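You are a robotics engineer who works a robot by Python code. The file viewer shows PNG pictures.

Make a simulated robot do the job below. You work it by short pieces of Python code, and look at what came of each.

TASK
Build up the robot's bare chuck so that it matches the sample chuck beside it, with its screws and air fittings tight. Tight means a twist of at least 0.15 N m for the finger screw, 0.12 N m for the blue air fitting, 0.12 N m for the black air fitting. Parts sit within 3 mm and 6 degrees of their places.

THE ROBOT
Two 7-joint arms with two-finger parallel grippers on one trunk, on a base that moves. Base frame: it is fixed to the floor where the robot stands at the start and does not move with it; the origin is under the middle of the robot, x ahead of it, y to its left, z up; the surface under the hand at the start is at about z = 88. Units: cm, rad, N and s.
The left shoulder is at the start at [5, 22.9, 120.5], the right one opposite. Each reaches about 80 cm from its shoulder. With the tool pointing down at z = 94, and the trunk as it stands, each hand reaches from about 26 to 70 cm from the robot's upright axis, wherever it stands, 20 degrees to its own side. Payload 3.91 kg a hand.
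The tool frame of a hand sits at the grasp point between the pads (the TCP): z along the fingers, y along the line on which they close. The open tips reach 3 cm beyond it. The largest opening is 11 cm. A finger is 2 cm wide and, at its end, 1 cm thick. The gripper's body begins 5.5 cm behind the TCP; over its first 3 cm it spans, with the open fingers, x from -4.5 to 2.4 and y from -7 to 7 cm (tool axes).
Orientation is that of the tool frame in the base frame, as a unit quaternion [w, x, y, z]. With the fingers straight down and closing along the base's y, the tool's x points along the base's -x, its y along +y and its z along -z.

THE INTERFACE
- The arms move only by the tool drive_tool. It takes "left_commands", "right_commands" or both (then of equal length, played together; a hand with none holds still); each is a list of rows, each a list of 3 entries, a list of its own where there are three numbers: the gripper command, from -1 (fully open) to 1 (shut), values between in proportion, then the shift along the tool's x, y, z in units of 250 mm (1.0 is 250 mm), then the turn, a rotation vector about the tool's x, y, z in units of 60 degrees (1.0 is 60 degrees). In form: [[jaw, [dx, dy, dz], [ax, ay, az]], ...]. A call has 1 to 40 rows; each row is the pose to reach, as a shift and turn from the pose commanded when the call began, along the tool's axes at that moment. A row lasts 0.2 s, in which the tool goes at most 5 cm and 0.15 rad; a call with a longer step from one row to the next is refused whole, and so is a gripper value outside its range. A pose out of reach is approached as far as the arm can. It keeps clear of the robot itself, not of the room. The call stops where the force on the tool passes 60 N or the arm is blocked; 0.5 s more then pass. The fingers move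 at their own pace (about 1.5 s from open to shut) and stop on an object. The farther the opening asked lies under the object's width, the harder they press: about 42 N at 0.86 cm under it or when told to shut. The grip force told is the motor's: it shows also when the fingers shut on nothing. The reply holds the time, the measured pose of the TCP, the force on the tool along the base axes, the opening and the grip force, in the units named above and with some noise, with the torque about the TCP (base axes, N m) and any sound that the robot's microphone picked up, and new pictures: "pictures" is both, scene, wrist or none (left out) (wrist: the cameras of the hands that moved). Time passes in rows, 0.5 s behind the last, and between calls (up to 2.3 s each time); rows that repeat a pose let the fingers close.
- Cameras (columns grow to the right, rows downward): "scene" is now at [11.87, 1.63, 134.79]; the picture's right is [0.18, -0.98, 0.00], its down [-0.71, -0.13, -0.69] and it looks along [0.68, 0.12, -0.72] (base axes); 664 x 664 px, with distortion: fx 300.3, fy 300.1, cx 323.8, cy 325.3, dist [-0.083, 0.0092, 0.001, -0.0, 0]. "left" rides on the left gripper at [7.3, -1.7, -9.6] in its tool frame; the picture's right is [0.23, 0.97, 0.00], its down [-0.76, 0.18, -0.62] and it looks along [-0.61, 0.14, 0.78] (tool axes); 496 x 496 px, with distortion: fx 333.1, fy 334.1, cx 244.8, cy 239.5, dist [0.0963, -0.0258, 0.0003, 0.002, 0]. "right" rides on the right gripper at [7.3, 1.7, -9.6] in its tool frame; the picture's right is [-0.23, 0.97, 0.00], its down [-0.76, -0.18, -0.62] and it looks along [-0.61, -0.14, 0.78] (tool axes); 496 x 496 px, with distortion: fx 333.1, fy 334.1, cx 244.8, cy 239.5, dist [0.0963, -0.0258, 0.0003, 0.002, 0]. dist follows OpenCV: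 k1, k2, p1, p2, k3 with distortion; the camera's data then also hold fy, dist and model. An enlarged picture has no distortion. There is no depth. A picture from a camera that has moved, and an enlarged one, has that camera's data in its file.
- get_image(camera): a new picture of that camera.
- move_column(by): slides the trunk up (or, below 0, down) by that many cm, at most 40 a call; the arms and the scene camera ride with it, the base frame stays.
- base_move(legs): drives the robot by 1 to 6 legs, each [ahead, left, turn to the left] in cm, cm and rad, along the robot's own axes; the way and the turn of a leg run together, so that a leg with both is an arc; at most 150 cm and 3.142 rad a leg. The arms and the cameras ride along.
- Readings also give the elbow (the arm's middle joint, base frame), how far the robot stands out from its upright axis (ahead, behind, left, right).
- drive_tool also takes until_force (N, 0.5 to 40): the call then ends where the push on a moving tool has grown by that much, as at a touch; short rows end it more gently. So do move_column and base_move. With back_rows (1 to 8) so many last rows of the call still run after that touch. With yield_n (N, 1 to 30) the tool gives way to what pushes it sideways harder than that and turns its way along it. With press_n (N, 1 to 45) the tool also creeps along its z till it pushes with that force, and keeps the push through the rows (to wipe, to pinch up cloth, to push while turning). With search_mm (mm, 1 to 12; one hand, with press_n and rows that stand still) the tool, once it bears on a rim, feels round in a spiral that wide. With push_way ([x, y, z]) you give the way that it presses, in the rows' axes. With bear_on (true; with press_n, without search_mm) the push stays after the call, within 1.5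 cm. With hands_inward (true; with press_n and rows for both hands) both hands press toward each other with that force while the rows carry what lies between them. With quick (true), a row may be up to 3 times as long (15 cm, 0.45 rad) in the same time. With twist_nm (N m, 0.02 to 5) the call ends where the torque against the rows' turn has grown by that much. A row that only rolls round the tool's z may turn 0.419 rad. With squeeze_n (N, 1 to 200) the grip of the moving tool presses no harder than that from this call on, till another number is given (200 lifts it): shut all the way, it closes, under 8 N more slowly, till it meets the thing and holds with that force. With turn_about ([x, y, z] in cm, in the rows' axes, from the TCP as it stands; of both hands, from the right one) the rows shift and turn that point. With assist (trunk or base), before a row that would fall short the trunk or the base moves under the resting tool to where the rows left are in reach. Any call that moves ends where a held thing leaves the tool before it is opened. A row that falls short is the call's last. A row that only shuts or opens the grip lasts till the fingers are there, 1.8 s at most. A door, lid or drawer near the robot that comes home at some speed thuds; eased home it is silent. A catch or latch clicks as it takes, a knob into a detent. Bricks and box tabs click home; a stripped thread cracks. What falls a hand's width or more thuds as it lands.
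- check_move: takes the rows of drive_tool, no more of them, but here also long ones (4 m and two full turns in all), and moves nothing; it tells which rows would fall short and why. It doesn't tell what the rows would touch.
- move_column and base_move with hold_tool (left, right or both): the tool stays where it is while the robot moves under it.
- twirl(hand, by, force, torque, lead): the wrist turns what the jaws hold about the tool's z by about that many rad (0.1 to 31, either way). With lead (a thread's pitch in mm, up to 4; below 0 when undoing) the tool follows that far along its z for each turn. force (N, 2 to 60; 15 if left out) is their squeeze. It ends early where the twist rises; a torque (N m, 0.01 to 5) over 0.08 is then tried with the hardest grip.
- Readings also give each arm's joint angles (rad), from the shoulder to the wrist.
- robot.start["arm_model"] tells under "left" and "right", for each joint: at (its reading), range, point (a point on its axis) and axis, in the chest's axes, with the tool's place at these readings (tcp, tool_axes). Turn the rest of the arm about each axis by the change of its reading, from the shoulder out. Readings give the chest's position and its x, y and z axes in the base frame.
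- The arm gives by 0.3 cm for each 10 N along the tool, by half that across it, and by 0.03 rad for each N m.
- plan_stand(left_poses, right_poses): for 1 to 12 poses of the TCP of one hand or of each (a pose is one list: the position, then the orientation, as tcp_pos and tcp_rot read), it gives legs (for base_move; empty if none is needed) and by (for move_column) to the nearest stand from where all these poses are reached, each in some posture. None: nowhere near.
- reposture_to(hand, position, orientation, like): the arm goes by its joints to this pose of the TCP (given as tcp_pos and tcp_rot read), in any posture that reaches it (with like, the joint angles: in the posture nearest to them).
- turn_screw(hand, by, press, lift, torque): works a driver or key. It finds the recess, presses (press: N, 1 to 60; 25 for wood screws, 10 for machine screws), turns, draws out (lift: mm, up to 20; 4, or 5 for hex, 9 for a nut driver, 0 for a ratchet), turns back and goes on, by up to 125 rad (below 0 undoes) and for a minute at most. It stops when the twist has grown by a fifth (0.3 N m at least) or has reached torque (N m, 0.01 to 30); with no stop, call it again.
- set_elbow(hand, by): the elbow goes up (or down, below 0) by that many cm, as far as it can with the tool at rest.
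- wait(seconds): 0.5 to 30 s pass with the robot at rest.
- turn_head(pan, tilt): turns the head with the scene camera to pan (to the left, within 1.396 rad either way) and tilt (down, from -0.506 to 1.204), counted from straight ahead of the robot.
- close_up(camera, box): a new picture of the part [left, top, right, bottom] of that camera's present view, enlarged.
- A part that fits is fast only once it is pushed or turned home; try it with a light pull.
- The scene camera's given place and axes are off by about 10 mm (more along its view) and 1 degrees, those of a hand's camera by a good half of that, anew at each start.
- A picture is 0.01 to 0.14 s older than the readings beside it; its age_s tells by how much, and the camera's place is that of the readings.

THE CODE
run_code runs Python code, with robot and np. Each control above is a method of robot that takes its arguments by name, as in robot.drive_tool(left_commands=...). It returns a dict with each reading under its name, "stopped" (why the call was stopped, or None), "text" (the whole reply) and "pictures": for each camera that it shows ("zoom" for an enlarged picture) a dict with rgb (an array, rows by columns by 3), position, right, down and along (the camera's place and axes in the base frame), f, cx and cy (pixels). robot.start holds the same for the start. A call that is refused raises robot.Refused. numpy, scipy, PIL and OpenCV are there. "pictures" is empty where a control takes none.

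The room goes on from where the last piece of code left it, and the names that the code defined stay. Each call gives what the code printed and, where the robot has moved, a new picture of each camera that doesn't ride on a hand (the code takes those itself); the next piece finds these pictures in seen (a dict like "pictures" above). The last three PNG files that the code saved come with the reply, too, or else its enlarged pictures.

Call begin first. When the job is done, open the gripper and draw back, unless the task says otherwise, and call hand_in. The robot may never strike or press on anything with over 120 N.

Request:
begin()

```text
The code runs in /workdir/runs/start0.
clock: 0.0
left_tcp_pos: [31.27, 16.17, 120.64]
left_tcp_rot: [0.0, 0.0, 1.0, 0.0]
left_ft_force: [0.2, 0.1, 0.9]
left_wrist_torque: [0.03, -0.02, 0.0]
left_grip_width: 11.02
left_grip_force: 0.0
left_joint angles: [2.182, 0.833, -1.548, 2.122, 2.178, -1.745, 1.349]
left_elbow: [23.18, 44.41, 133.41]
right_tcp_pos: [34.54, -6.76, 116.35]
right_tcp_rot: [0.0, 0.001, 1.0, -0.001]
right_ft_force: [-0.3, 0.4, 0.1]
right_wrist_torque: [0.01, -0.05, 0.02]
right_grip_width: 11.0
right_grip_force: 0.0
right_joint angles: [1.717, 0.461, -1.222, 1.977, -1.274, 1.89, -1.552]
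right_elbow: [33.21, -34.95, 125.31]
trunk travel left (down, up): [-42.5, 7.8]
robot x, y, heading: [0.18, -0.06, -0.001]
stands out: [40.1, 29.5, 50.4, 41.4]
chest position: [0.04, -0.04, 120.51]
chest axes: [[1.0, 0.0, 0.0], [0.0, 1.0, 0.0], [0.0, 0.0, 1.0]]
head pan, tilt: [0.18, 0.805]
at 0 s; pictures: scene
```

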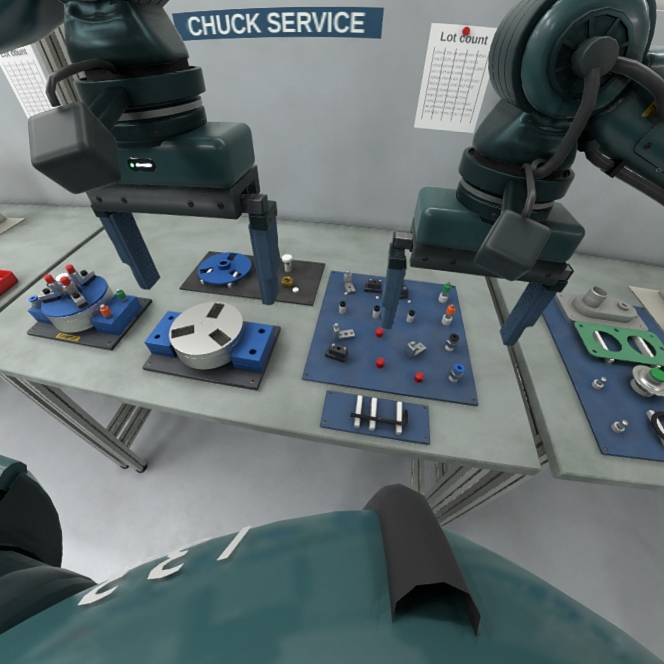

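```python
from PIL import Image
import cv2
print(robot.start.keys())
print(robot.start['arm_model'])
def save(p,name):
    Image.fromarray(p['rgb'] if isinstance(p,dict) else p).save(name)
r=robot.close_up(camera='scene',box=[20,240,160,380]); print(r['text']); save(r['pictures']['zoom'],'a.png')
r=robot.close_up(camera='scene',box=[135,235,335,405]); save(r['pictures']['zoom'],'b.png')
r=robot.close_up(camera='scene',box=[295,260,485,450]); save(r['pictures']['zoom'],'c.png')
print({k:v for k,v in r['pictures']['zoom'].items() if k!='rgb'})
```

```text
dict_keys(['stopped', 'text', 'clock', 'left_tcp_pos', 'left_tcp_rot', 'left_ft_force', 'left_wrist_torque', 'left_grip_width', 'left_grip_force', 'left_joint angles', 'left_elbow', 'right_tcp_pos', 'right_tcp_rot', 'right_ft_force', 'right_wrist_torque', 'right_grip_width', 'right_grip_force', 'right_joint angles', 'right_elbow', 'trunk travel left (down, up)', 'robot x, y, heading', 'stands out', 'chest position', 'chest axes', 'head pan, tilt', 'pictures', 'arm_model'])
{'left': {'at': [2.18201, 0.83252, -1.54811, 2.12249, 2.17747, -1.74603, 1.35001], 'range': [[-1.15192, 2.96706], [-0.40143, 2.56563], [-2.56563, 2.56563], [0.03491, 2.51327], [-2.86234, 2.86234], [-2.00713, 2.00713], [-3.00197, 3.00197]], 'point': [[5.0, 16.46, 0.0], [5.0, 22.9, 0.0], [10.13, 29.78, 3.59], [23.27, 44.48, 12.86], [26.9, 35.81, 15.66], [31.3, 16.22, 19.22], [31.3, 16.21, 13.72]], 'axis': [[0.0, -1.0, 0.0], [-0.5739, 0.0, 0.8189], [-0.5512, -0.7396, -0.3863], [0.5875, -0.0152, -0.8091], [-0.2158, 0.9607, -0.1747], [-0.9757, -0.2191, 0.0004], [0.0003, 0.0006, 1.0]], 'slides': [False, False, False, False, False, False, False], 'tcp': [31.3, 16.21, 0.22], 'tool_axes': [[-1.0, 0.0, 0.0003], [0.0, 1.0, -0.0006], [-0.0003, -0.0006, -1.0]]}, 'right':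 {'at': [1.71653, 0.46094, -1.22191, 1.97781, -1.27409, 1.89037, -1.5523], 'range': [[-1.15192, 2.96706], [-0.40143, 2.56563], [-2.56563, 2.56563], [0.03491, 2.51327], [-2.86234, 2.86234], [-2.00713, 2.00713], [-3.00197, 3.00197]], 'point': [[5.0, -16.46, 0.0], [5.0, -22.9, 0.0], [13.24, -27.04, 1.21], [33.2, -35.01, 4.83], [34.95, -26.05, 8.41], [34.62, -6.69, 14.83], [34.61, -6.68, 9.33]], 'axis': [[0.0, -1.0, 0.0], [0.1453, 0.0, -0.9894], [0.8861, -0.4448, 0.1301], [-0.287, -0.3061, 0.9077], [-0.0166, 0.949, 0.3148], [-0.9998, -0.0175, 0.0002], [-0.0002, 0.0006, -1.0]], 'slides': [False, False, False, False, False, False, False], 'tcp': [34.61, -6.67, -4.17], 'tool_axes': [[-1.0, 0.0009, 0.0002], [0.0009, 1.0, 0.0006], [-0.0002, 0.0006, -1.0]]}}
3.95 times; it has an f, cx and cy of its own
{'position': array([ 11.87,   1.63, 134.79]), 'right': array([ 0.1793, -0.9838,  0.    ]), 'down': array([-0.7089, -0.1292, -0.6934]), 'along': array([ 0.6822,  0.1243, -0.7205]), 'f': 1012.4, 'cx': 98.6, 'cy': 227.2, 'age_s': 0.032}
at 0 s; pictures: a.png, b.png, c.png
```

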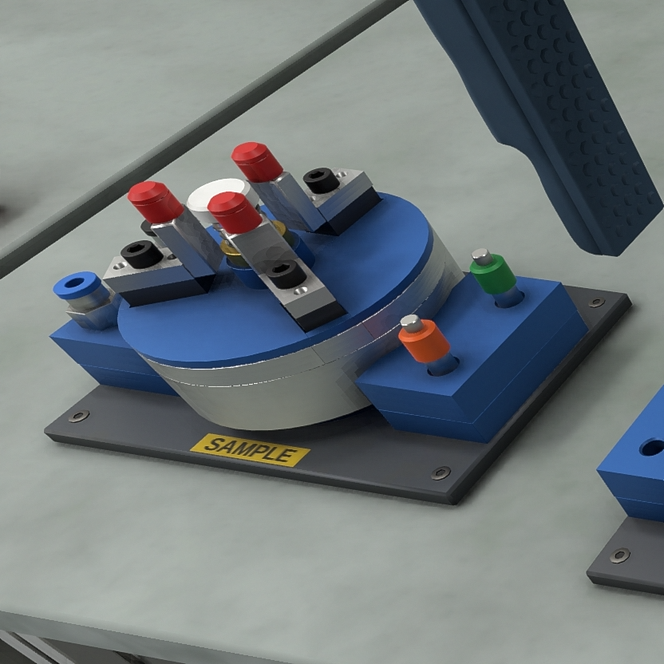

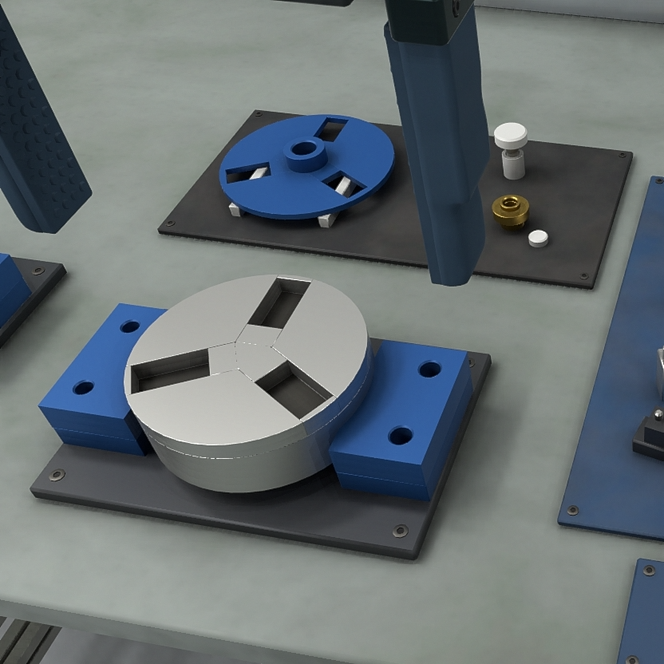

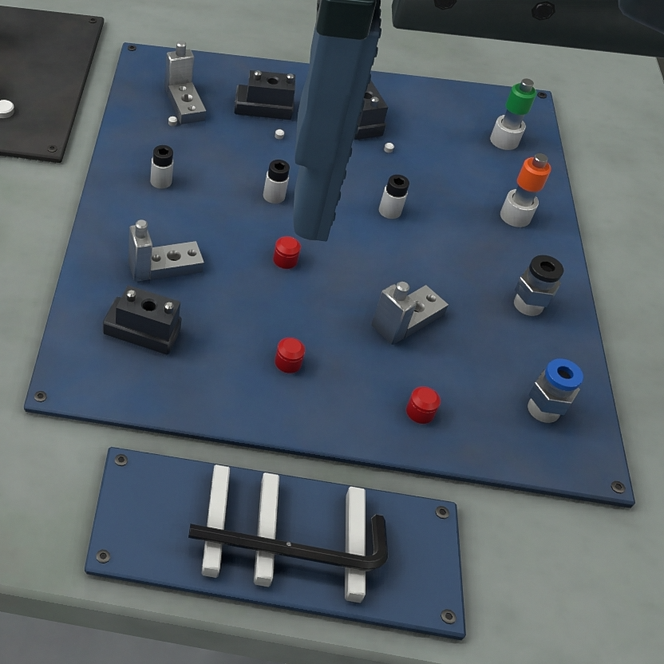

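```python
import time
from scipy.spatial.transform import Rotation as Rot
def q2R(q): 
    return Rot.from_quat([q[1],q[2],q[3],q[0]]).as_matrix()
def R2q(R):
    q=Rot.from_matrix(R).as_quat(); return [q[3],q[0],q[1],q[2]]
r=robot.get_image(camera='left'); print(r['text']); save(r['pictures']['left'],'a.png'); print({k:v for k,v in r['pictures']['left'].items() if k!='rgb'})
r=robot.get_image(camera='right'); save(r['pictures']['right'],'b.png'); print({k:v for k,v in r['pictures']['right'].items() if k!='rgb'})
print(r.keys())
print([m for m in dir(robot) if not m.startswith('_')])
```

```text
taken
{'position': array([ 23.99,  14.5 , 130.28]), 'right': array([-0.226 ,  0.9741, -0.0011]), 'down': array([0.7616, 0.1774, 0.6234]), 'along': array([ 0.6074,  0.1401, -0.7819]), 'f': 333.1, 'cx': 244.8, 'cy': 239.5, 'fy': 334.1, 'dist': array([ 0.0963, -0.0258,  0.0003,  0.002 ,  0.    ]), 'model': 'radial', 'age_s': 0.024}
{'position': array([ 27.34,  -4.77, 125.93]), 'right': array([0.2288, 0.9734, 0.0018]), 'down': array([ 0.7617, -0.1801,  0.6224]), 'along': array([ 0.6063, -0.141 , -0.7827]), 'f': 333.1, 'cx': 244.8, 'cy': 239.5, 'fy': 334.1, 'dist': array([ 0.0963, -0.0258,  0.0003,  0.002 ,  0.    ]), 'model': 'radial', 'age_s': 0.045}
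dict_keys(['stopped', 'text', 'taken', 'pictures'])
['Refused', 'start']
at 0 s; pictures: a.png, b.png
```

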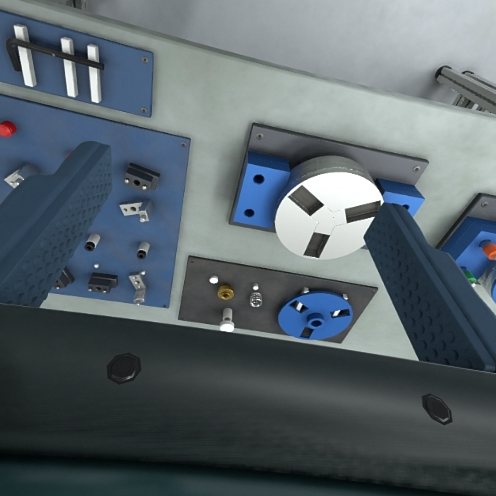

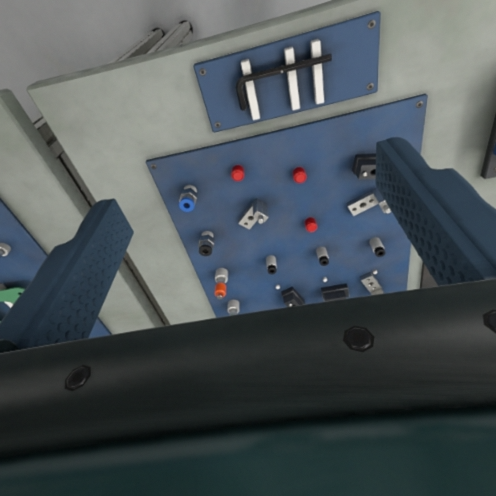

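```python
r=robot.close_up(camera='left',box=[180,250,280,350]); save(np.rot90(r['pictures']['zoom']['rgb'],2).copy(),'a.png')
r=robot.close_up(camera='left',box=[265,260,365,360]); save(np.rot90(r['pictures']['zoom']['rgb'],2).copy(),'b.png')
r=robot.close_up(camera='left',box=[260,140,400,280]); save(np.rot90(r['pictures']['zoom']['rgb'],2).copy(),'c.png')
```

```text
at 0 s; pictures: a.png, b.png, c.png
```

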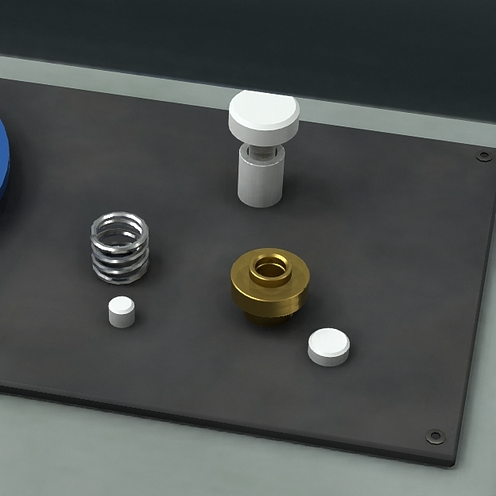

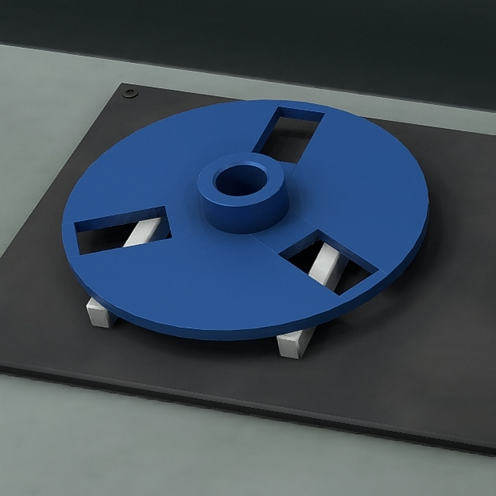

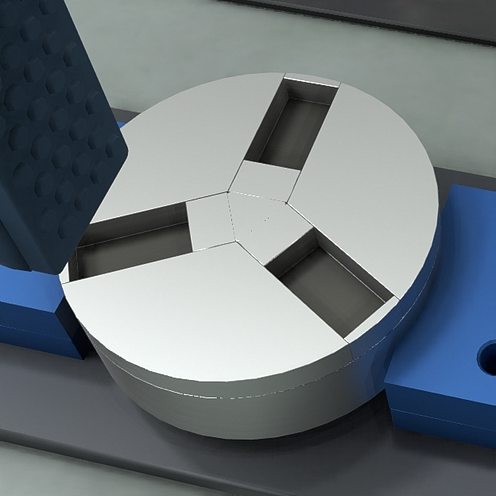

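```python
lib = r'''
import numpy as np, cv2, pickle
from PIL import Image, ImageDraw
from scipy.spatial.transform import Rotation as Rot
def q2R(q): return Rot.from_quat([q[1],q[2],q[3],q[0]]).as_matrix()
def R2q(R):
    q=Rot.from_matrix(R).as_quat(); return [float(q[3]),float(q[0]),float(q[1]),float(q[2])]
def rv(R): return Rot.from_matrix(R).as_rotvec()
def Rv(v): return Rot.from_rotvec(np.array(v,float)).as_matrix()
def Rz(d): return Rv([0,0,np.radians(d)])
def Ry(d): return Rv([0,np.radians(d),0])
def Rx(d): return Rv([np.radians(d),0,0])
DOWN=np.array([[-1.,0,0],[0,1,0],[0,0,-1]])
def Rd(yaw=0,pitch=0,roll=0):
    # yaw about base z; pitch>0 tips the fingers forward (away from the camera side)
    return Rz(yaw)@Ry(-pitch)@Rx(roll)@DOWN
A=lambda *a: np.array(a,float)
def save(p,name):
    Image.fromarray(np.ascontiguousarray(p['rgb'] if isinstance(p,dict) else p)).save(name)
def upd(r):
    S.update({k:v for k,v in r.items() if k!='pictures'}); return r
def pose(h): return np.array(S[h+'_tcp_pos'],float), q2R(S[h+'_tcp_rot'])
def force(h): return np.array(S[h+'_ft_force'],float)
def jaw(w): return float(np.clip(1-2*w/11.0,-1,1))
def st(h):
    p,R=pose(h); z=R[:,2]; yaw=np.degrees(np.arctan2(-R[0,1],R[1,1]))
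    print(h,'p',p.round(2),'yaw %.1f'%yaw,'z',z.round(3),'F',force(h),'T',S[h+'_wrist_torque'],'w',S[h+'_grip_width'],'gf',S[h+'_grip_force'],'stop',S.get('stopped'))
def drive(h,rows,**kw):
    r=upd(robot.drive_tool(**{h+'_commands':rows},**kw)); G[h]=rows[-1][0]
    for l in r['text'].split('\n'):
        if 'sound' in l.lower() or 'heard' in l.lower() or 'micro' in l.lower(): print('  >>',l)
    return r
def mkrows(h,p,R=None,g=None,step=4.0,astep=0.13,hold=0):
    p0,R0=pose(h)
    if g is None: g=G[h]
    d=R0.T@(np.array(p,float)-p0)
    a=np.zeros(3) if R is None else rv(R0.T@R)
    n=int(max(1,np.ceil(np.linalg.norm(d)/step),np.ceil(np.linalg.norm(a)/astep)))
    rows=[[g,(d*(i/n)/25).tolist(),(a*(i/n)/(np.pi/3)).tolist()] for i in range(1,n+1)]
    return rows+[rows[-1]]*hold
def goto(h,p,R=None,g=None,step=3.0,astep=0.12,hold=0,check=True,**kw):
    rows=mkrows(h,p,R,g,step,astep,hold)
    if len(rows)>40: raise Exception('too many rows %d'%len(rows))
    r=drive(h,rows,**kw)
    if r['stopped']: print('STOPPED',r['stopped'])
    return r
def chk(h,p,R=None):
    return robot.check_move(**{h+'_commands':mkrows(h,p,R)})['text']
def rel(h,d,**kw):
    return goto(h,pose(h)[0]+np.array(d,float),None,**kw)
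def grip(h,w=None,g=None,n=1,**kw):
    if g is None: g=jaw(w)
    return drive(h,[[g,[0,0,0],[0,0,0]]]*n,**kw)
def rd(t=0.5): return upd(robot.wait(seconds=t))
def camR(c): return np.array([c['right'],c['down'],c['along']]).T
def Kd(c):
    K=np.array([[c['f'],0,c['cx']],[0,c.get('fy',c['f']),c['cy']],[0,0,1]]); return K,np.array(c.get('dist',np.zeros(5)),float)
def ray(c,uv):
    K,d=Kd(c); x=cv2.undistortPoints(np.array(uv,float).reshape(-1,1,2),K,d).reshape(-1,2)
    v=(camR(c)@np.c_[x,np.ones(len(x))].T).T
    return v/np.linalg.norm(v,axis=1)[:,None]
def bp(c,uv,z):
    v=ray(c,uv); o=np.array(c['position']); t=(z-o[2])/v[:,2]
    return (o+v*t[:,None]).squeeze()
def proj(c,P):
    K,d=Kd(c); X=(np.array(P,float).reshape(-1,3)-c['position'])@camR(c)
    return cv2.projectPoints(X,np.zeros(3),np.zeros(3),K,d)[0].reshape(-1,2).squeeze()
def tri(obs):
    M=np.zeros((3,3)); b=np.zeros(3)
    for c,uv in obs:
        v=ray(c,uv)[0]; P=np.eye(3)-np.outer(v,v); M+=P; b+=P@c['position']
    X=np.linalg.solve(M,b)
    return X,[np.round(proj(c,X)-uv,1).tolist() for c,uv in obs]
'''
open('lib.py','w').write(lib)
S=dict(robot.start); G={'left':-1.0,'right':-1.0}
exec(lib)
sc=robot.start['pictures']['scene']
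for n,uv,z in [('sample',(78,291),92),('bare',(207,328),92),('cover',(226,267),90),('tray c1',(303,379),88.3),('tray c2',(478,404),88.3),('tray c3',(456,286),88.3),('tray c4',(332,271),88.3),('key',(380,418),89.5),('edge1',(160,411),88),('edge2',(540,472),88),('wall',(350,228),88)]:
    print(n,bp(sc,uv,z).round(1))
r=rd(); print(r['text']); print(r['left_tcp_pos'],r['left_tcp_rot'])
```

```text
sample [53.1 68.6 92. ]
bare [47.5 31.7 92. ]
cover [70.4 38.  90. ]
tray c1 [41.7 11.  88.3]
tray c2 [ 41.9 -20.4  88.3]
tray c3 [ 75.3 -20.5  88.3]
tray c4 [75.7 11.1 88.3]
key [35.8 -3.3 89.5]
edge1 [30.7 34.  88. ]
edge2 [ 31.4 -28.6  88. ]
wall [100.1   9.2  88. ]
clock: 0.5
left_tcp_pos: [31.27, 16.16, 120.64]
left_tcp_rot: [0.0, 0.0, 1.0, 0.0]
left_ft_force: [0.0, 0.0, -0.2]
left_mean force: [-0.14, 0.07, -0.46]
left_wrist_torque: [-0.02, -0.04, -0.01]
left_grip_width: 11.02
left_grip_force: 0.0
left_joint angles: [2.182, 0.833, -1.548, 2.122, 2.178, -1.745, 1.349]
left_elbow: [23.18, 44.41, 133.41]
right_tcp_pos: [34.54, -6.76, 116.35]
right_tcp_rot: [0.0, 0.0, 1.0, -0.001]
right_ft_force: [0.6, 0.3, 0.1]
right_mean force: [-0.27, -0.07, 0.19]
right_wrist_torque: [-0.01, 0.03, 0.0]
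right_grip_width: 11.0
right_grip_force: 0.1
right_joint angles: [1.716, 0.461, -1.222, 1.977, -1.274, 1.89, -1.552]
right_elbow: [33.21, -34.95, 125.31]
trunk travel left (down, up): [-42.5, 7.8]
robot x, y, heading: [0.18, -0.06, -0.001]
stands out: [40.1, 29.5, 50.4, 41.4]
chest position: [0.04, -0.04, 120.51]
chest axes: [[1.0, 0.0, 0.0], [0.0, 1.0, 0.0], [0.0, 0.0, 1.0]]
head pan, tilt: [0.18, 0.805]
[31.27, 16.16, 120.64] [0.0, 0.0, 1.0, 0.0]
at 1 s; pictures: scene
```

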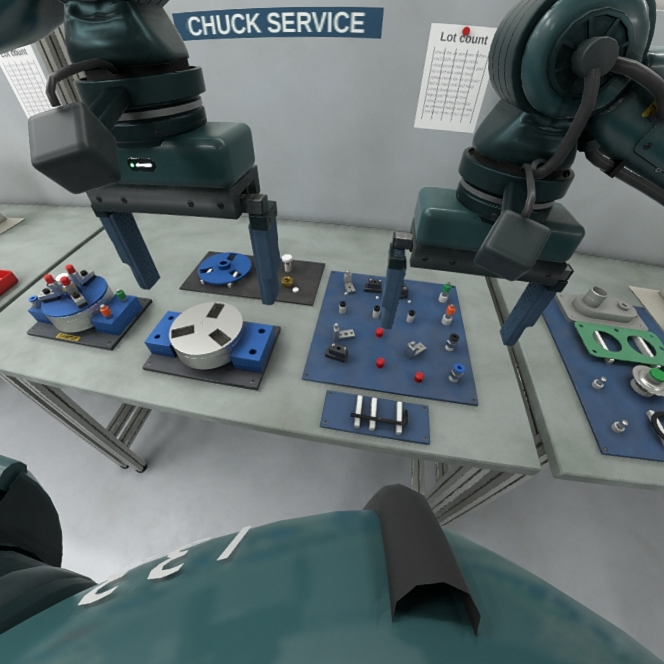

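```python
lib2=r'''
SH={}
def shot(h,name,box=None):
    if box is None:
        c=robot.get_image(camera=h)['pictures'][h]
    else:
        c=robot.close_up(camera=h,box=[int(round(b)) for b in box])['pictures']['zoom']
    c=dict(c); c['cam']=h
    if h!='scene': c['tp'],c['tR']=pose(h)
    SH[name]=c
    return c
def zoomat(h,name,P,half=42,full=None):
    c=full if full is not None else shot(h,'_tmp')
    u,v=proj(c,P); W=c['rgb'].shape[0]
    u=np.clip(u,half,W-half); v=np.clip(v,half,W-half)
    return shot(h,name,[u-half,v-half,u+half,v+half])
def up(c): return np.rot90(c['rgb'],2)
def mosaic(ims,name,cols=2,scale=1):
    ims=[i['rgb'] if isinstance(i,dict) else i for i in ims]
    if scale!=1: ims=[cv2.resize(np.ascontiguousarray(i),None,fx=scale,fy=scale,interpolation=cv2.INTER_CUBIC) for i in ims]
    H=max(i.shape[0] for i in ims); W=max(i.shape[1] for i in ims); rows=-(-len(ims)//cols)
    M=np.zeros((rows*H,cols*W,3),np.uint8)
    for k,i in enumerate(ims): M[(k//cols)*H:(k//cols)*H+i.shape[0],(k%cols)*W:(k%cols)*W+i.shape[1]]=i
    save(M,name)
'''
exec(lib2); open('lib2.py','w').write(lib2)
print(chk('left',A(46,60,112),Rd(0)))
goto('left',A(44,45,118),Rd(0)); goto('left',A(46,60,112),Rd(0),hold=2); st('left')
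c=shot('left','s1'); save(c,'a.png')
```

```text
every row is in reach
left p [ 45.72  59.8  111.94] yaw -0.1 z [ 0.004  0.006 -1.   ] F [-0.1  0.4 -0.1] T [-0.01, 0.01, -0.01] w 11.02 gf 0.0 stop None
at 5 s; pictures: scene, a.png
```

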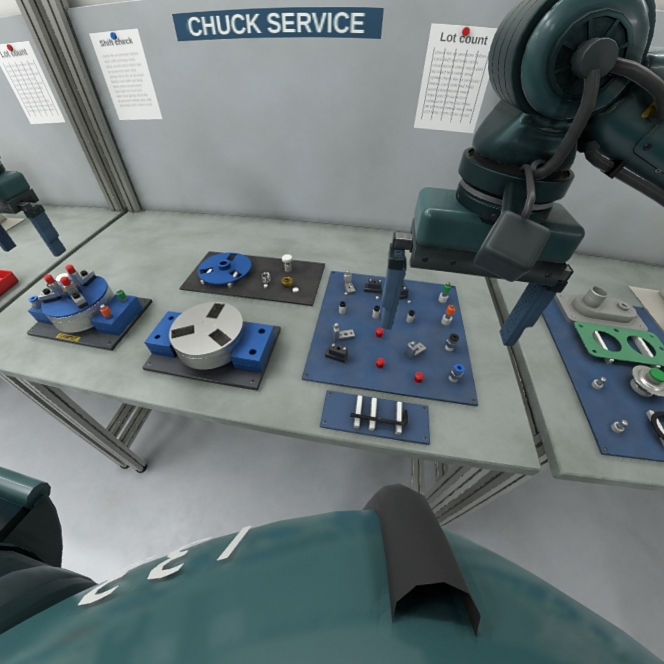

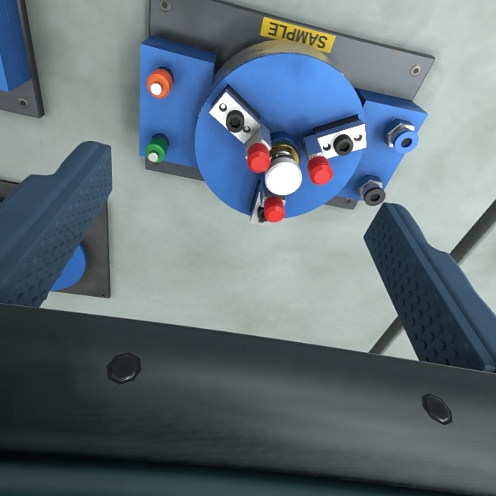

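```python
z1=shot('left','s1z',[190,50,380,240]); z2=shot('left','s1z2',[235,125,335,225])
mosaic([up(z1),up(z2)],'a.png',scale=1.5)
print(chk('left',A(36,62,106),Rd(0,25)))
goto('left',A(37,62,107),Rd(0,25),hold=2); st('left')
c=shot('left','s2'); save(c,'b.png')
```

```text
every row is in reach
left p [ 37.06  62.03 107.2 ] yaw 0.4 z [ 0.418  0.005 -0.908] F [-0.3  0.8  0.3] T [0.01, 0.0, 0.01] w 11.02 gf 0.0 stop None
at 7 s; pictures: scene, a.png, b.png
```

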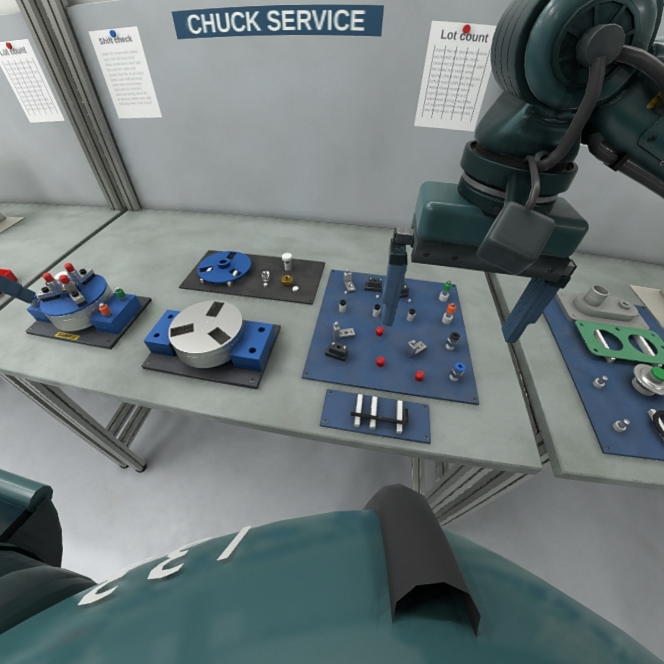

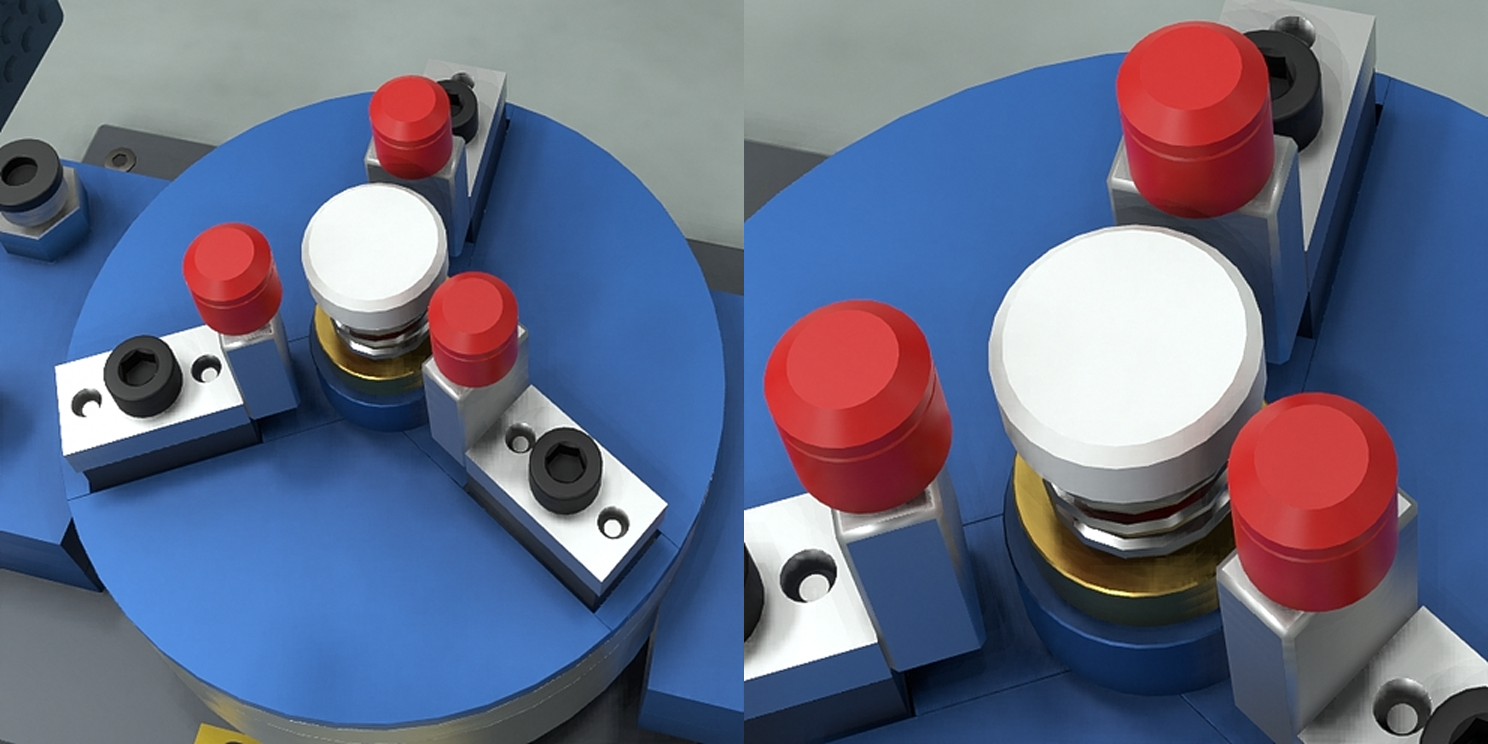

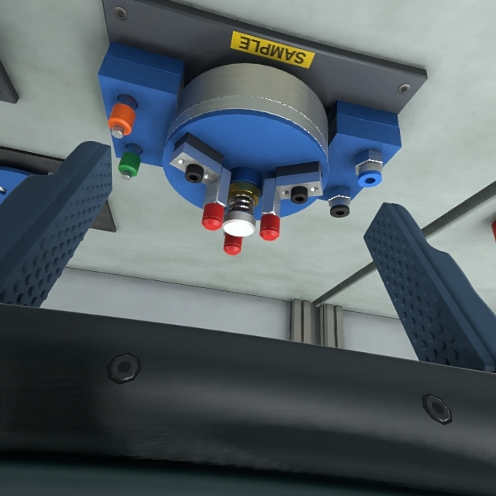

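```python
z1=shot('left','s2z',[160,95,330,265]); z2=shot('left','s2z2',[198,160,288,250]); z3=shot('left','s2z3',[310,130,400,220]); z4=shot('left','s2z4',[85,88,175,178])
mosaic([up(z1),up(z2),up(z3),up(z4)],'a.png',scale=1.3)
```

```text
at 7 s; pictures: a.png
```

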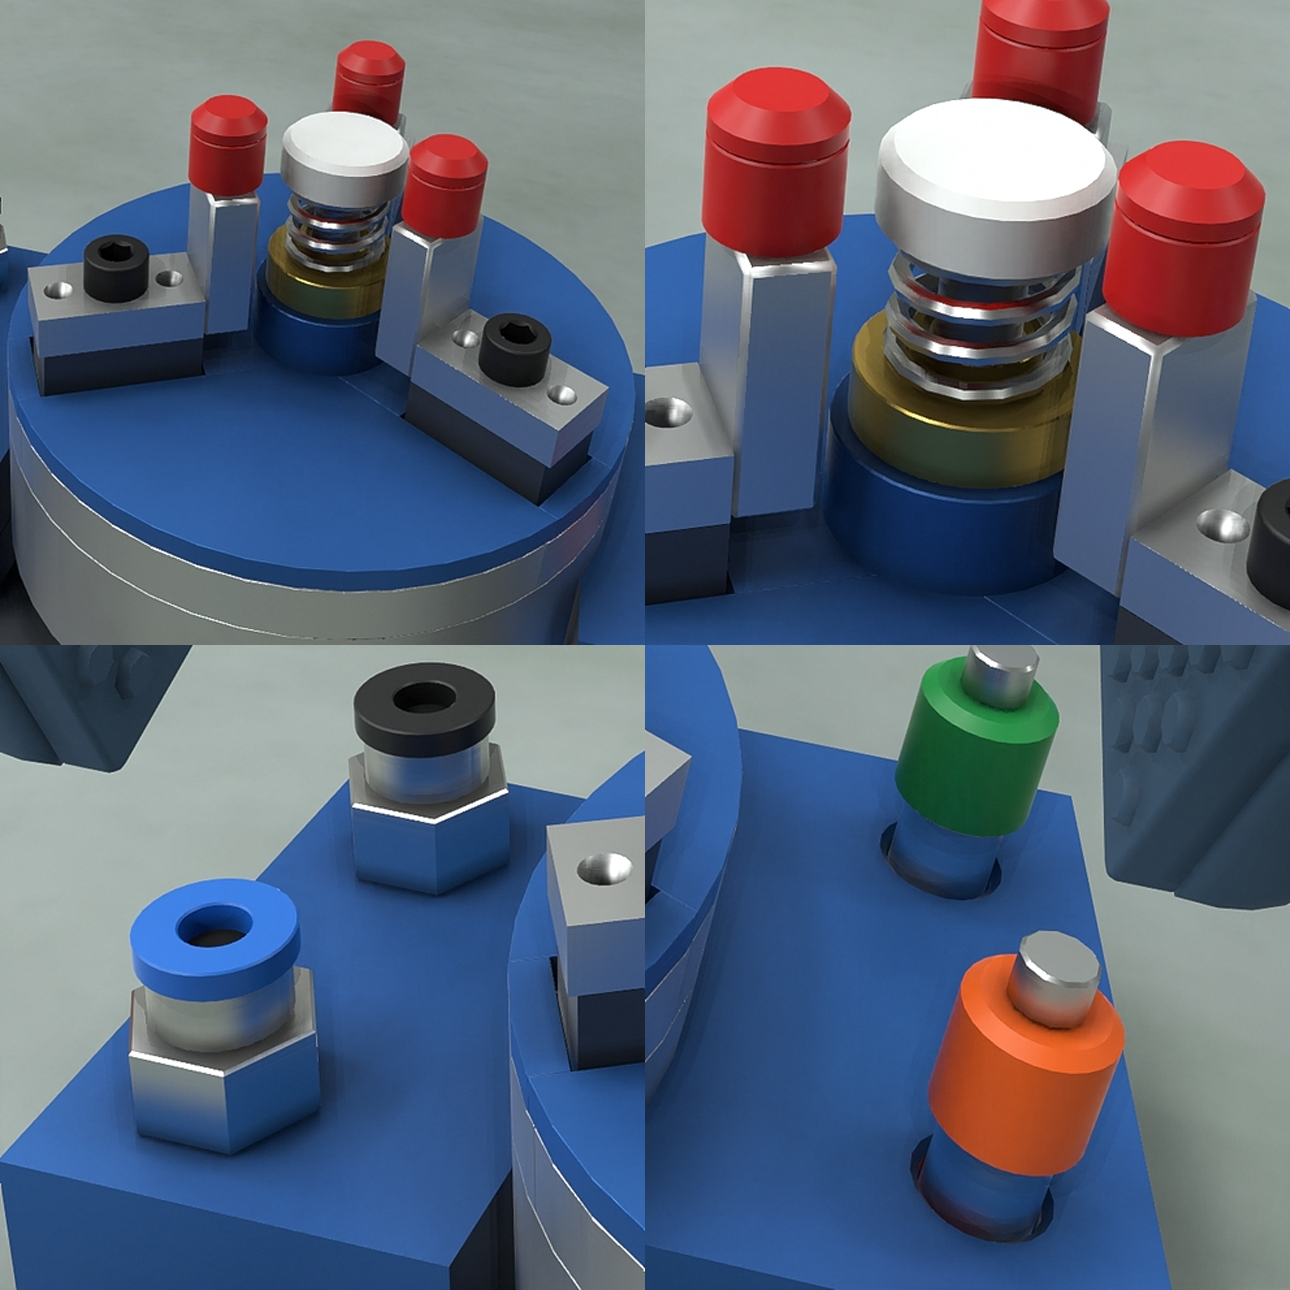

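```python
goto('left',A(42,55,115),Rd(0)); goto('left',A(42,30,112),Rd(0),hold=2); st('left')
c=shot('left','b1'); save(c,'a.png')
qd=R2q(Rd(0))
def P7(p,yaw=0): return list(map(float,p))+R2q(Rd(yaw))
L=[P7((70,38,91)),P7((71,38,105)),P7((46,31,95)),P7((46,31,95),90),P7((46,31,95),-90),P7((70,5,91)),P7((70,-4,91)),P7((70,-4,104))]
print(robot.plan_stand(left_poses=L)['text'])
Rr=[P7((70,-16,91)),P7((70,-16,104)),P7((46,-16,91)),P7((44,21,95)),P7((36,-3,91),90)]
print(robot.plan_stand(left_poses=L,right_poses=Rr)['text'])
print(robot.plan_stand(left_poses=L+[P7((46,-16,91)),P7((70,-16,91))])['text'])
```

```text
left p [ 42.01  30.18 112.23] yaw -0.6 z [-0.004  0.    -1.   ] F [ 0.  -0.3 -0.2] T [-0.01, 0.01, -0.03] w 11.02 gf 0.1 stop None
legs: [[15.0, 0.0, 0.0], [0.0, 0.0, -0.262]]
by: 0.0
legs: [[15.0, 0.0, 0.0]]
by: 0.0
legs: [[7.5, 7.5, 0.0], [0.0, 0.0, -1.047]]
by: 0.0
at 10 s; pictures: scene, a.png
```

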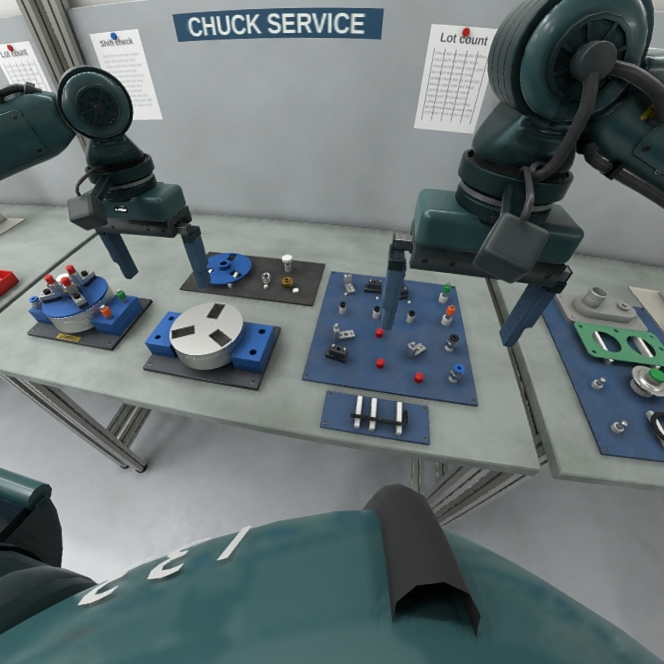

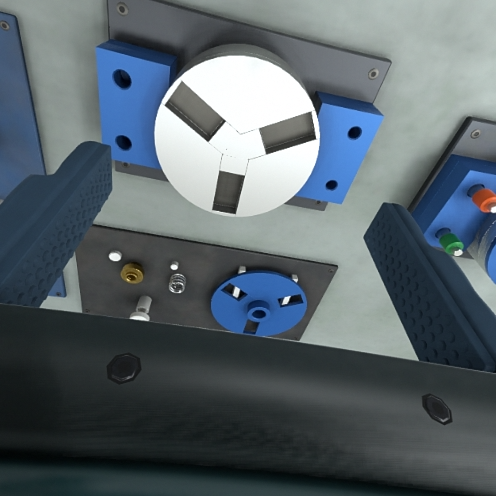

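```python
print(chk('left',A(28,32,112),Rd(-110)))
print(chk('left',A(28,32,112),Rd(-110,20)))
```

```text
every row is in reach
every row is in reach
at 10 s; pictures: scene
```

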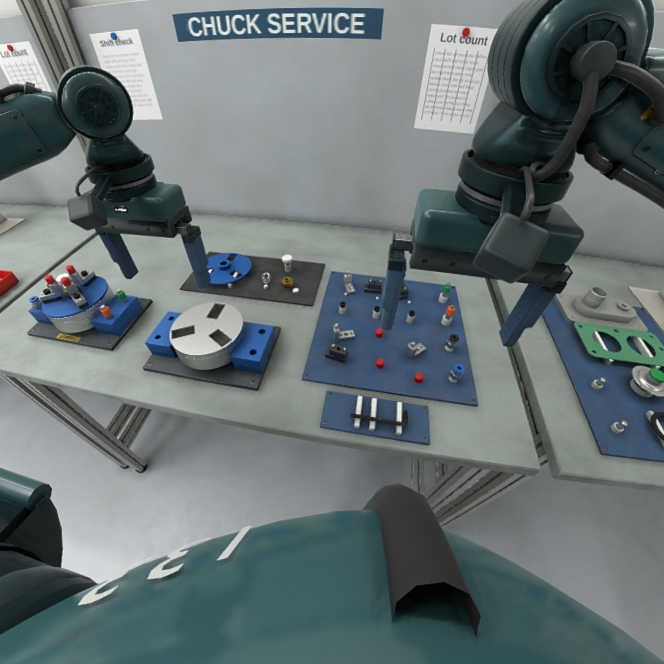

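```python
goto('left',A(28,32,112),Rd(-110,12),hold=2); st('left'); print(S['left_joint angles'])
c=shot('left','body'); save(up(c),'a.png')
```

```text
left p [ 27.78  32.   111.77] yaw -109.8 z [-0.071 -0.2   -0.977] F [-0.8  0.4  1. ] T [-0.02, -0.03, 0.0] w 11.02 gf 0.1 stop None
[1.784, 1.569, -1.401, 2.286, 2.026, -1.765, -1.114]
at 14 s; pictures: scene, a.png
```

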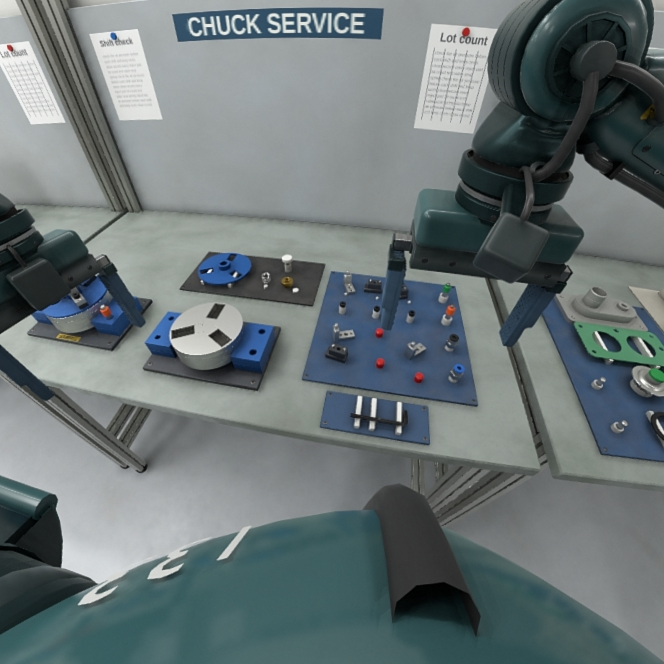

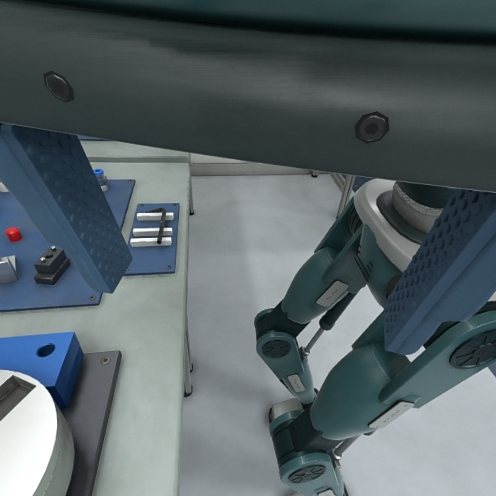

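```python
c=SH['body']
def onY(c,uv,y):
    v=ray(c,uv)[0]; o=c['position']; return o+v*(y-o[1])/v[1]
print('knee',onY(c,(495-256,495-320),-12),onY(c,(495-277,495-450),12),'hip',onY(c,(495-355,495-200),0))
print('edge',bp(c,(495-188,495-200),88),bp(c,(495-180,495-490),88))
goto('left',A(36,30,112),Rd(0),hold=1); st('left')
def shifted(Ls,dx,dy): return [[p[0]-dx,p[1]-dy]+p[2:] for p in Ls]
for dx,dy in [(10,8),(10,12),(12,10),(12,14)]:
    out=[]
    for h,Ls in (('left',L+[P7((42,40,95)),P7((46,-16,91)),P7((55,-16,91)),P7((63,-16,91)),P7((70,-16,91))]),('right',Rr+[P7((42,40,95)),P7((50,40,95)),P7((46,30,100)),P7((70,5,91))])):
        s=''
        for p in shifted(Ls,dx,dy):
            rr=robot.plan_stand(**{h+'_poses':[p]}); s+='Y' if (rr.get('legs')==[] and rr.get('by')==0) else 'n'
        out.append(s)
    print(dx,dy,out)
```

```text
knee [ 18.23350611 -12.          54.41140101] [16.06388845 12.         40.44249218] hip [7.49818595e+00 7.10542736e-15 9.51294407e+01]
edge [ 32.50908045 -13.30258064  88.        ] [32.01899767 31.28943196 88.        ]
left p [ 36.09  29.88 112.09] yaw 0.2 z [ 0.002  0.    -1.   ] F [0.  0.3 1.1] T [0.02, 0.01, 0.02] w 11.02 gf 0.0 stop None
10 8 ['nnYYYnnnYnnnn', 'nnYYYnnnn']
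10 12 ['nnYYYnnnYnnnn', 'nnYYYnnnn']
12 10 ['nnYYYnnnYnnnn', 'nnYYYnnnn']
12 14 ['nnYYYnnnYnnnn', 'nnYYnnnYn']
at 18 s; pictures: scene
```

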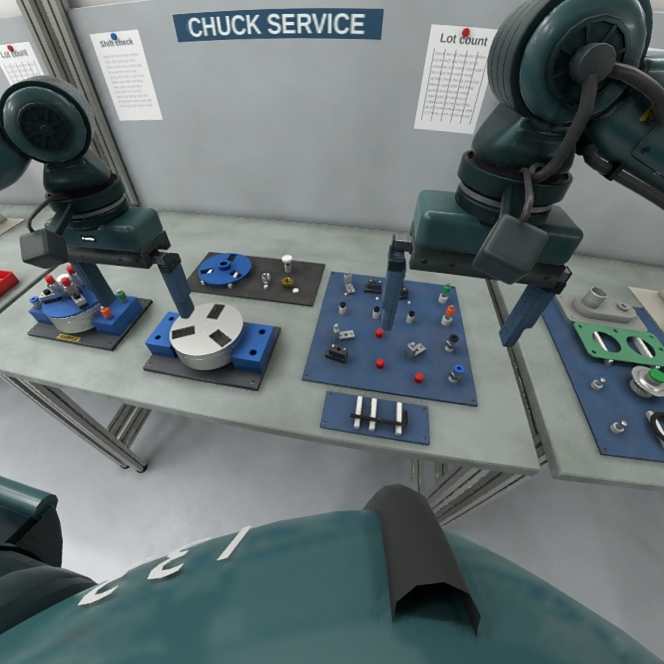

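```python
goto('left',A(36,30,116),Rd(0))
r=upd(robot.base_move(legs=[[11,12,0]])); print(r['text'])
```

```text
clock: 20.9
left_tcp_pos: [47.1, 42.04, 115.93]
left_tcp_rot: [0.0, -0.001, 1.0, -0.001]
left_ft_force: [0.3, 0.9, 0.1]
left_wrist_torque: [0.0, 0.02, -0.04]
left_grip_width: 11.02
left_grip_force: 0.1
left_joint angles: [1.897, 1.204, -1.443, 2.059, 1.888, -1.89, 0.915]
left_elbow: [28.15, 63.08, 125.09]
right_tcp_pos: [45.59, 5.39, 116.32]
right_tcp_rot: [0.0, 0.0, 1.0, -0.001]
right_ft_force: [0.9, 0.5, 0.8]
right_wrist_torque: [0.02, 0.01, 0.0]
right_grip_width: 11.0
right_grip_force: 0.0
right_joint angles: [1.717, 0.461, -1.222, 1.977, -1.274, 1.89, -1.552]
right_elbow: [44.24, -22.94, 125.25]
trunk travel left (down, up): [-42.5, 7.8]
robot x, y, heading: [11.31, 12.38, -0.001]
stands out: [40.8, 29.5, 57.6, 41.4]
chest position: [10.95, 12.05, 120.46]
chest axes: [[1.0, 0.0001, -0.0003], [-0.0001, 1.0, -0.0003], [0.0003, 0.0003, 1.0]]
head pan, tilt: [0.18, 0.805]
at 21 s; pictures: scene
```

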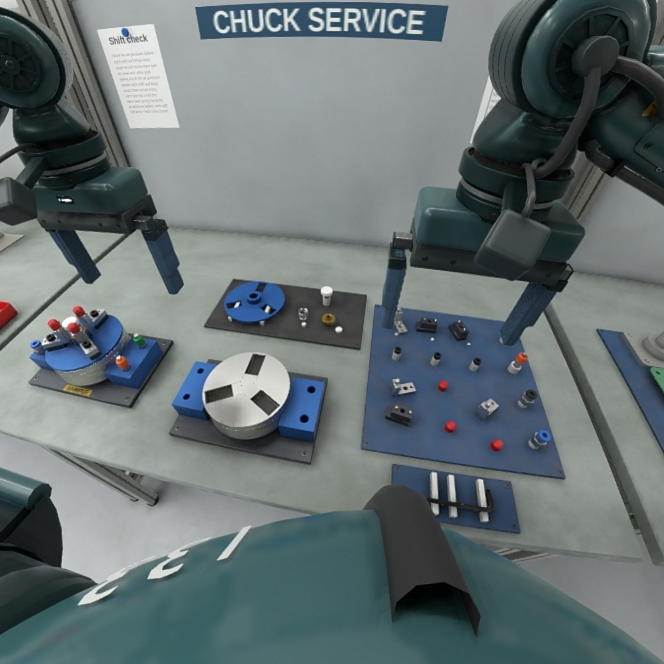

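```python
lib3=r'''
def ortho(c,ctr,half=2.0,res=0.01,ax=None):
    # top view: image up = +x (ahead), image right = -y ; ctr=(x,y,z)
    n=int(round(2*half/res)); g=(np.arange(n)-(n-1)/2)*res
    U,V=np.meshgrid(g,g)
    eu,ev=(A(0,-1,0),A(-1,0,0)) if ax is None else ax
    P=np.array(ctr,float)+U[...,None]*eu+V[...,None]*ev
    X=(P.reshape(-1,3)-c['position'])@camR(c)
    K,d=Kd(c); x=X[:,0]/X[:,2]; y=X[:,1]/X[:,2]; r2=x*x+y*y; k=1+d[0]*r2+d[1]*r2*r2
    xd=x*k+2*d[2]*x*y+d[3]*(r2+2*x*x); yd=y*k+d[2]*(r2+2*y*y)+2*d[3]*x*y
    mx=(K[0,0]*xd+K[0,2]).reshape(n,n).astype(np.float32); my=(K[1,1]*yd+K[1,2]).reshape(n,n).astype(np.float32)
    return cv2.remap(c['rgb'],mx,my,cv2.INTER_CUBIC)
def o2w(ctr,half,res,u,v):
    n=int(round(2*half/res)); return A(ctr[0]-(v-(n-1)/2)*res,ctr[1]-(u-(n-1)/2)*res,ctr[2])
'''
exec(lib3); open('lib3.py','w').write(lib3)
sc=seen['scene']
FE={}
for n,uv in dict(b1=(177,428),b2=(305,455),c1=(210,323),c2=(356,343),c3=(362,297),c4=(237,282),t1=(367,444),t2=(557,472),t3=(380,310),k1=(397,471),k2=(508,485),k3=(514,526),s1=(36,380),s2=(126,400)).items():
    FE[n]=bp(sc,uv,88.6); print(n,FE[n].round(1))
goto('right',A(45,-12,116),Rd(0))
goto('left',A(42,22,110),Rd(0),hold=2); rd(); st('left')
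c=shot('left','f'); t=time.time()
ims=[]
for n in ['b1','b2','t1','c2']:
    z=zoomat('left','z',FE[n],full=c); ims.append(ortho(z,FE[n],2.0,0.01))
print(time.time()-t)
save(c,'a.png'); mosaic(ims,'b.png',cols=4)
```

```text
b1 [39.2 41.2 88.6]
b2 [39.1 19.6 88.6]
c1 [62.8 46.1 88.6]
c2 [62.9 14.4 88.6]
c3 [77.3 14.5 88.6]
c4 [77.5 45.7 88.6]
t1 [42.5 10.4 88.6]
t2 [ 42.4 -18.9  88.6]
t3 [73.5 10.1 88.6]
k1 [39.1  5.7 88.6]
k2 [ 39.5 -10.7  88.6]
k3 [ 34.  -10.5  88.6]
s1 [42.  74.3 88.6]
s2 [42.1 53.  88.6]
left p [ 41.89  21.93 109.84] yaw 0.1 z [ 0.002 -0.002 -1.   ] F [0.3 0.4 0.6] T [-0.01, 0.01, -0.02] w 11.02 gf 0.1 stop None
3.64471173286438
at 25 s; pictures: scene, a.png, b.png
```

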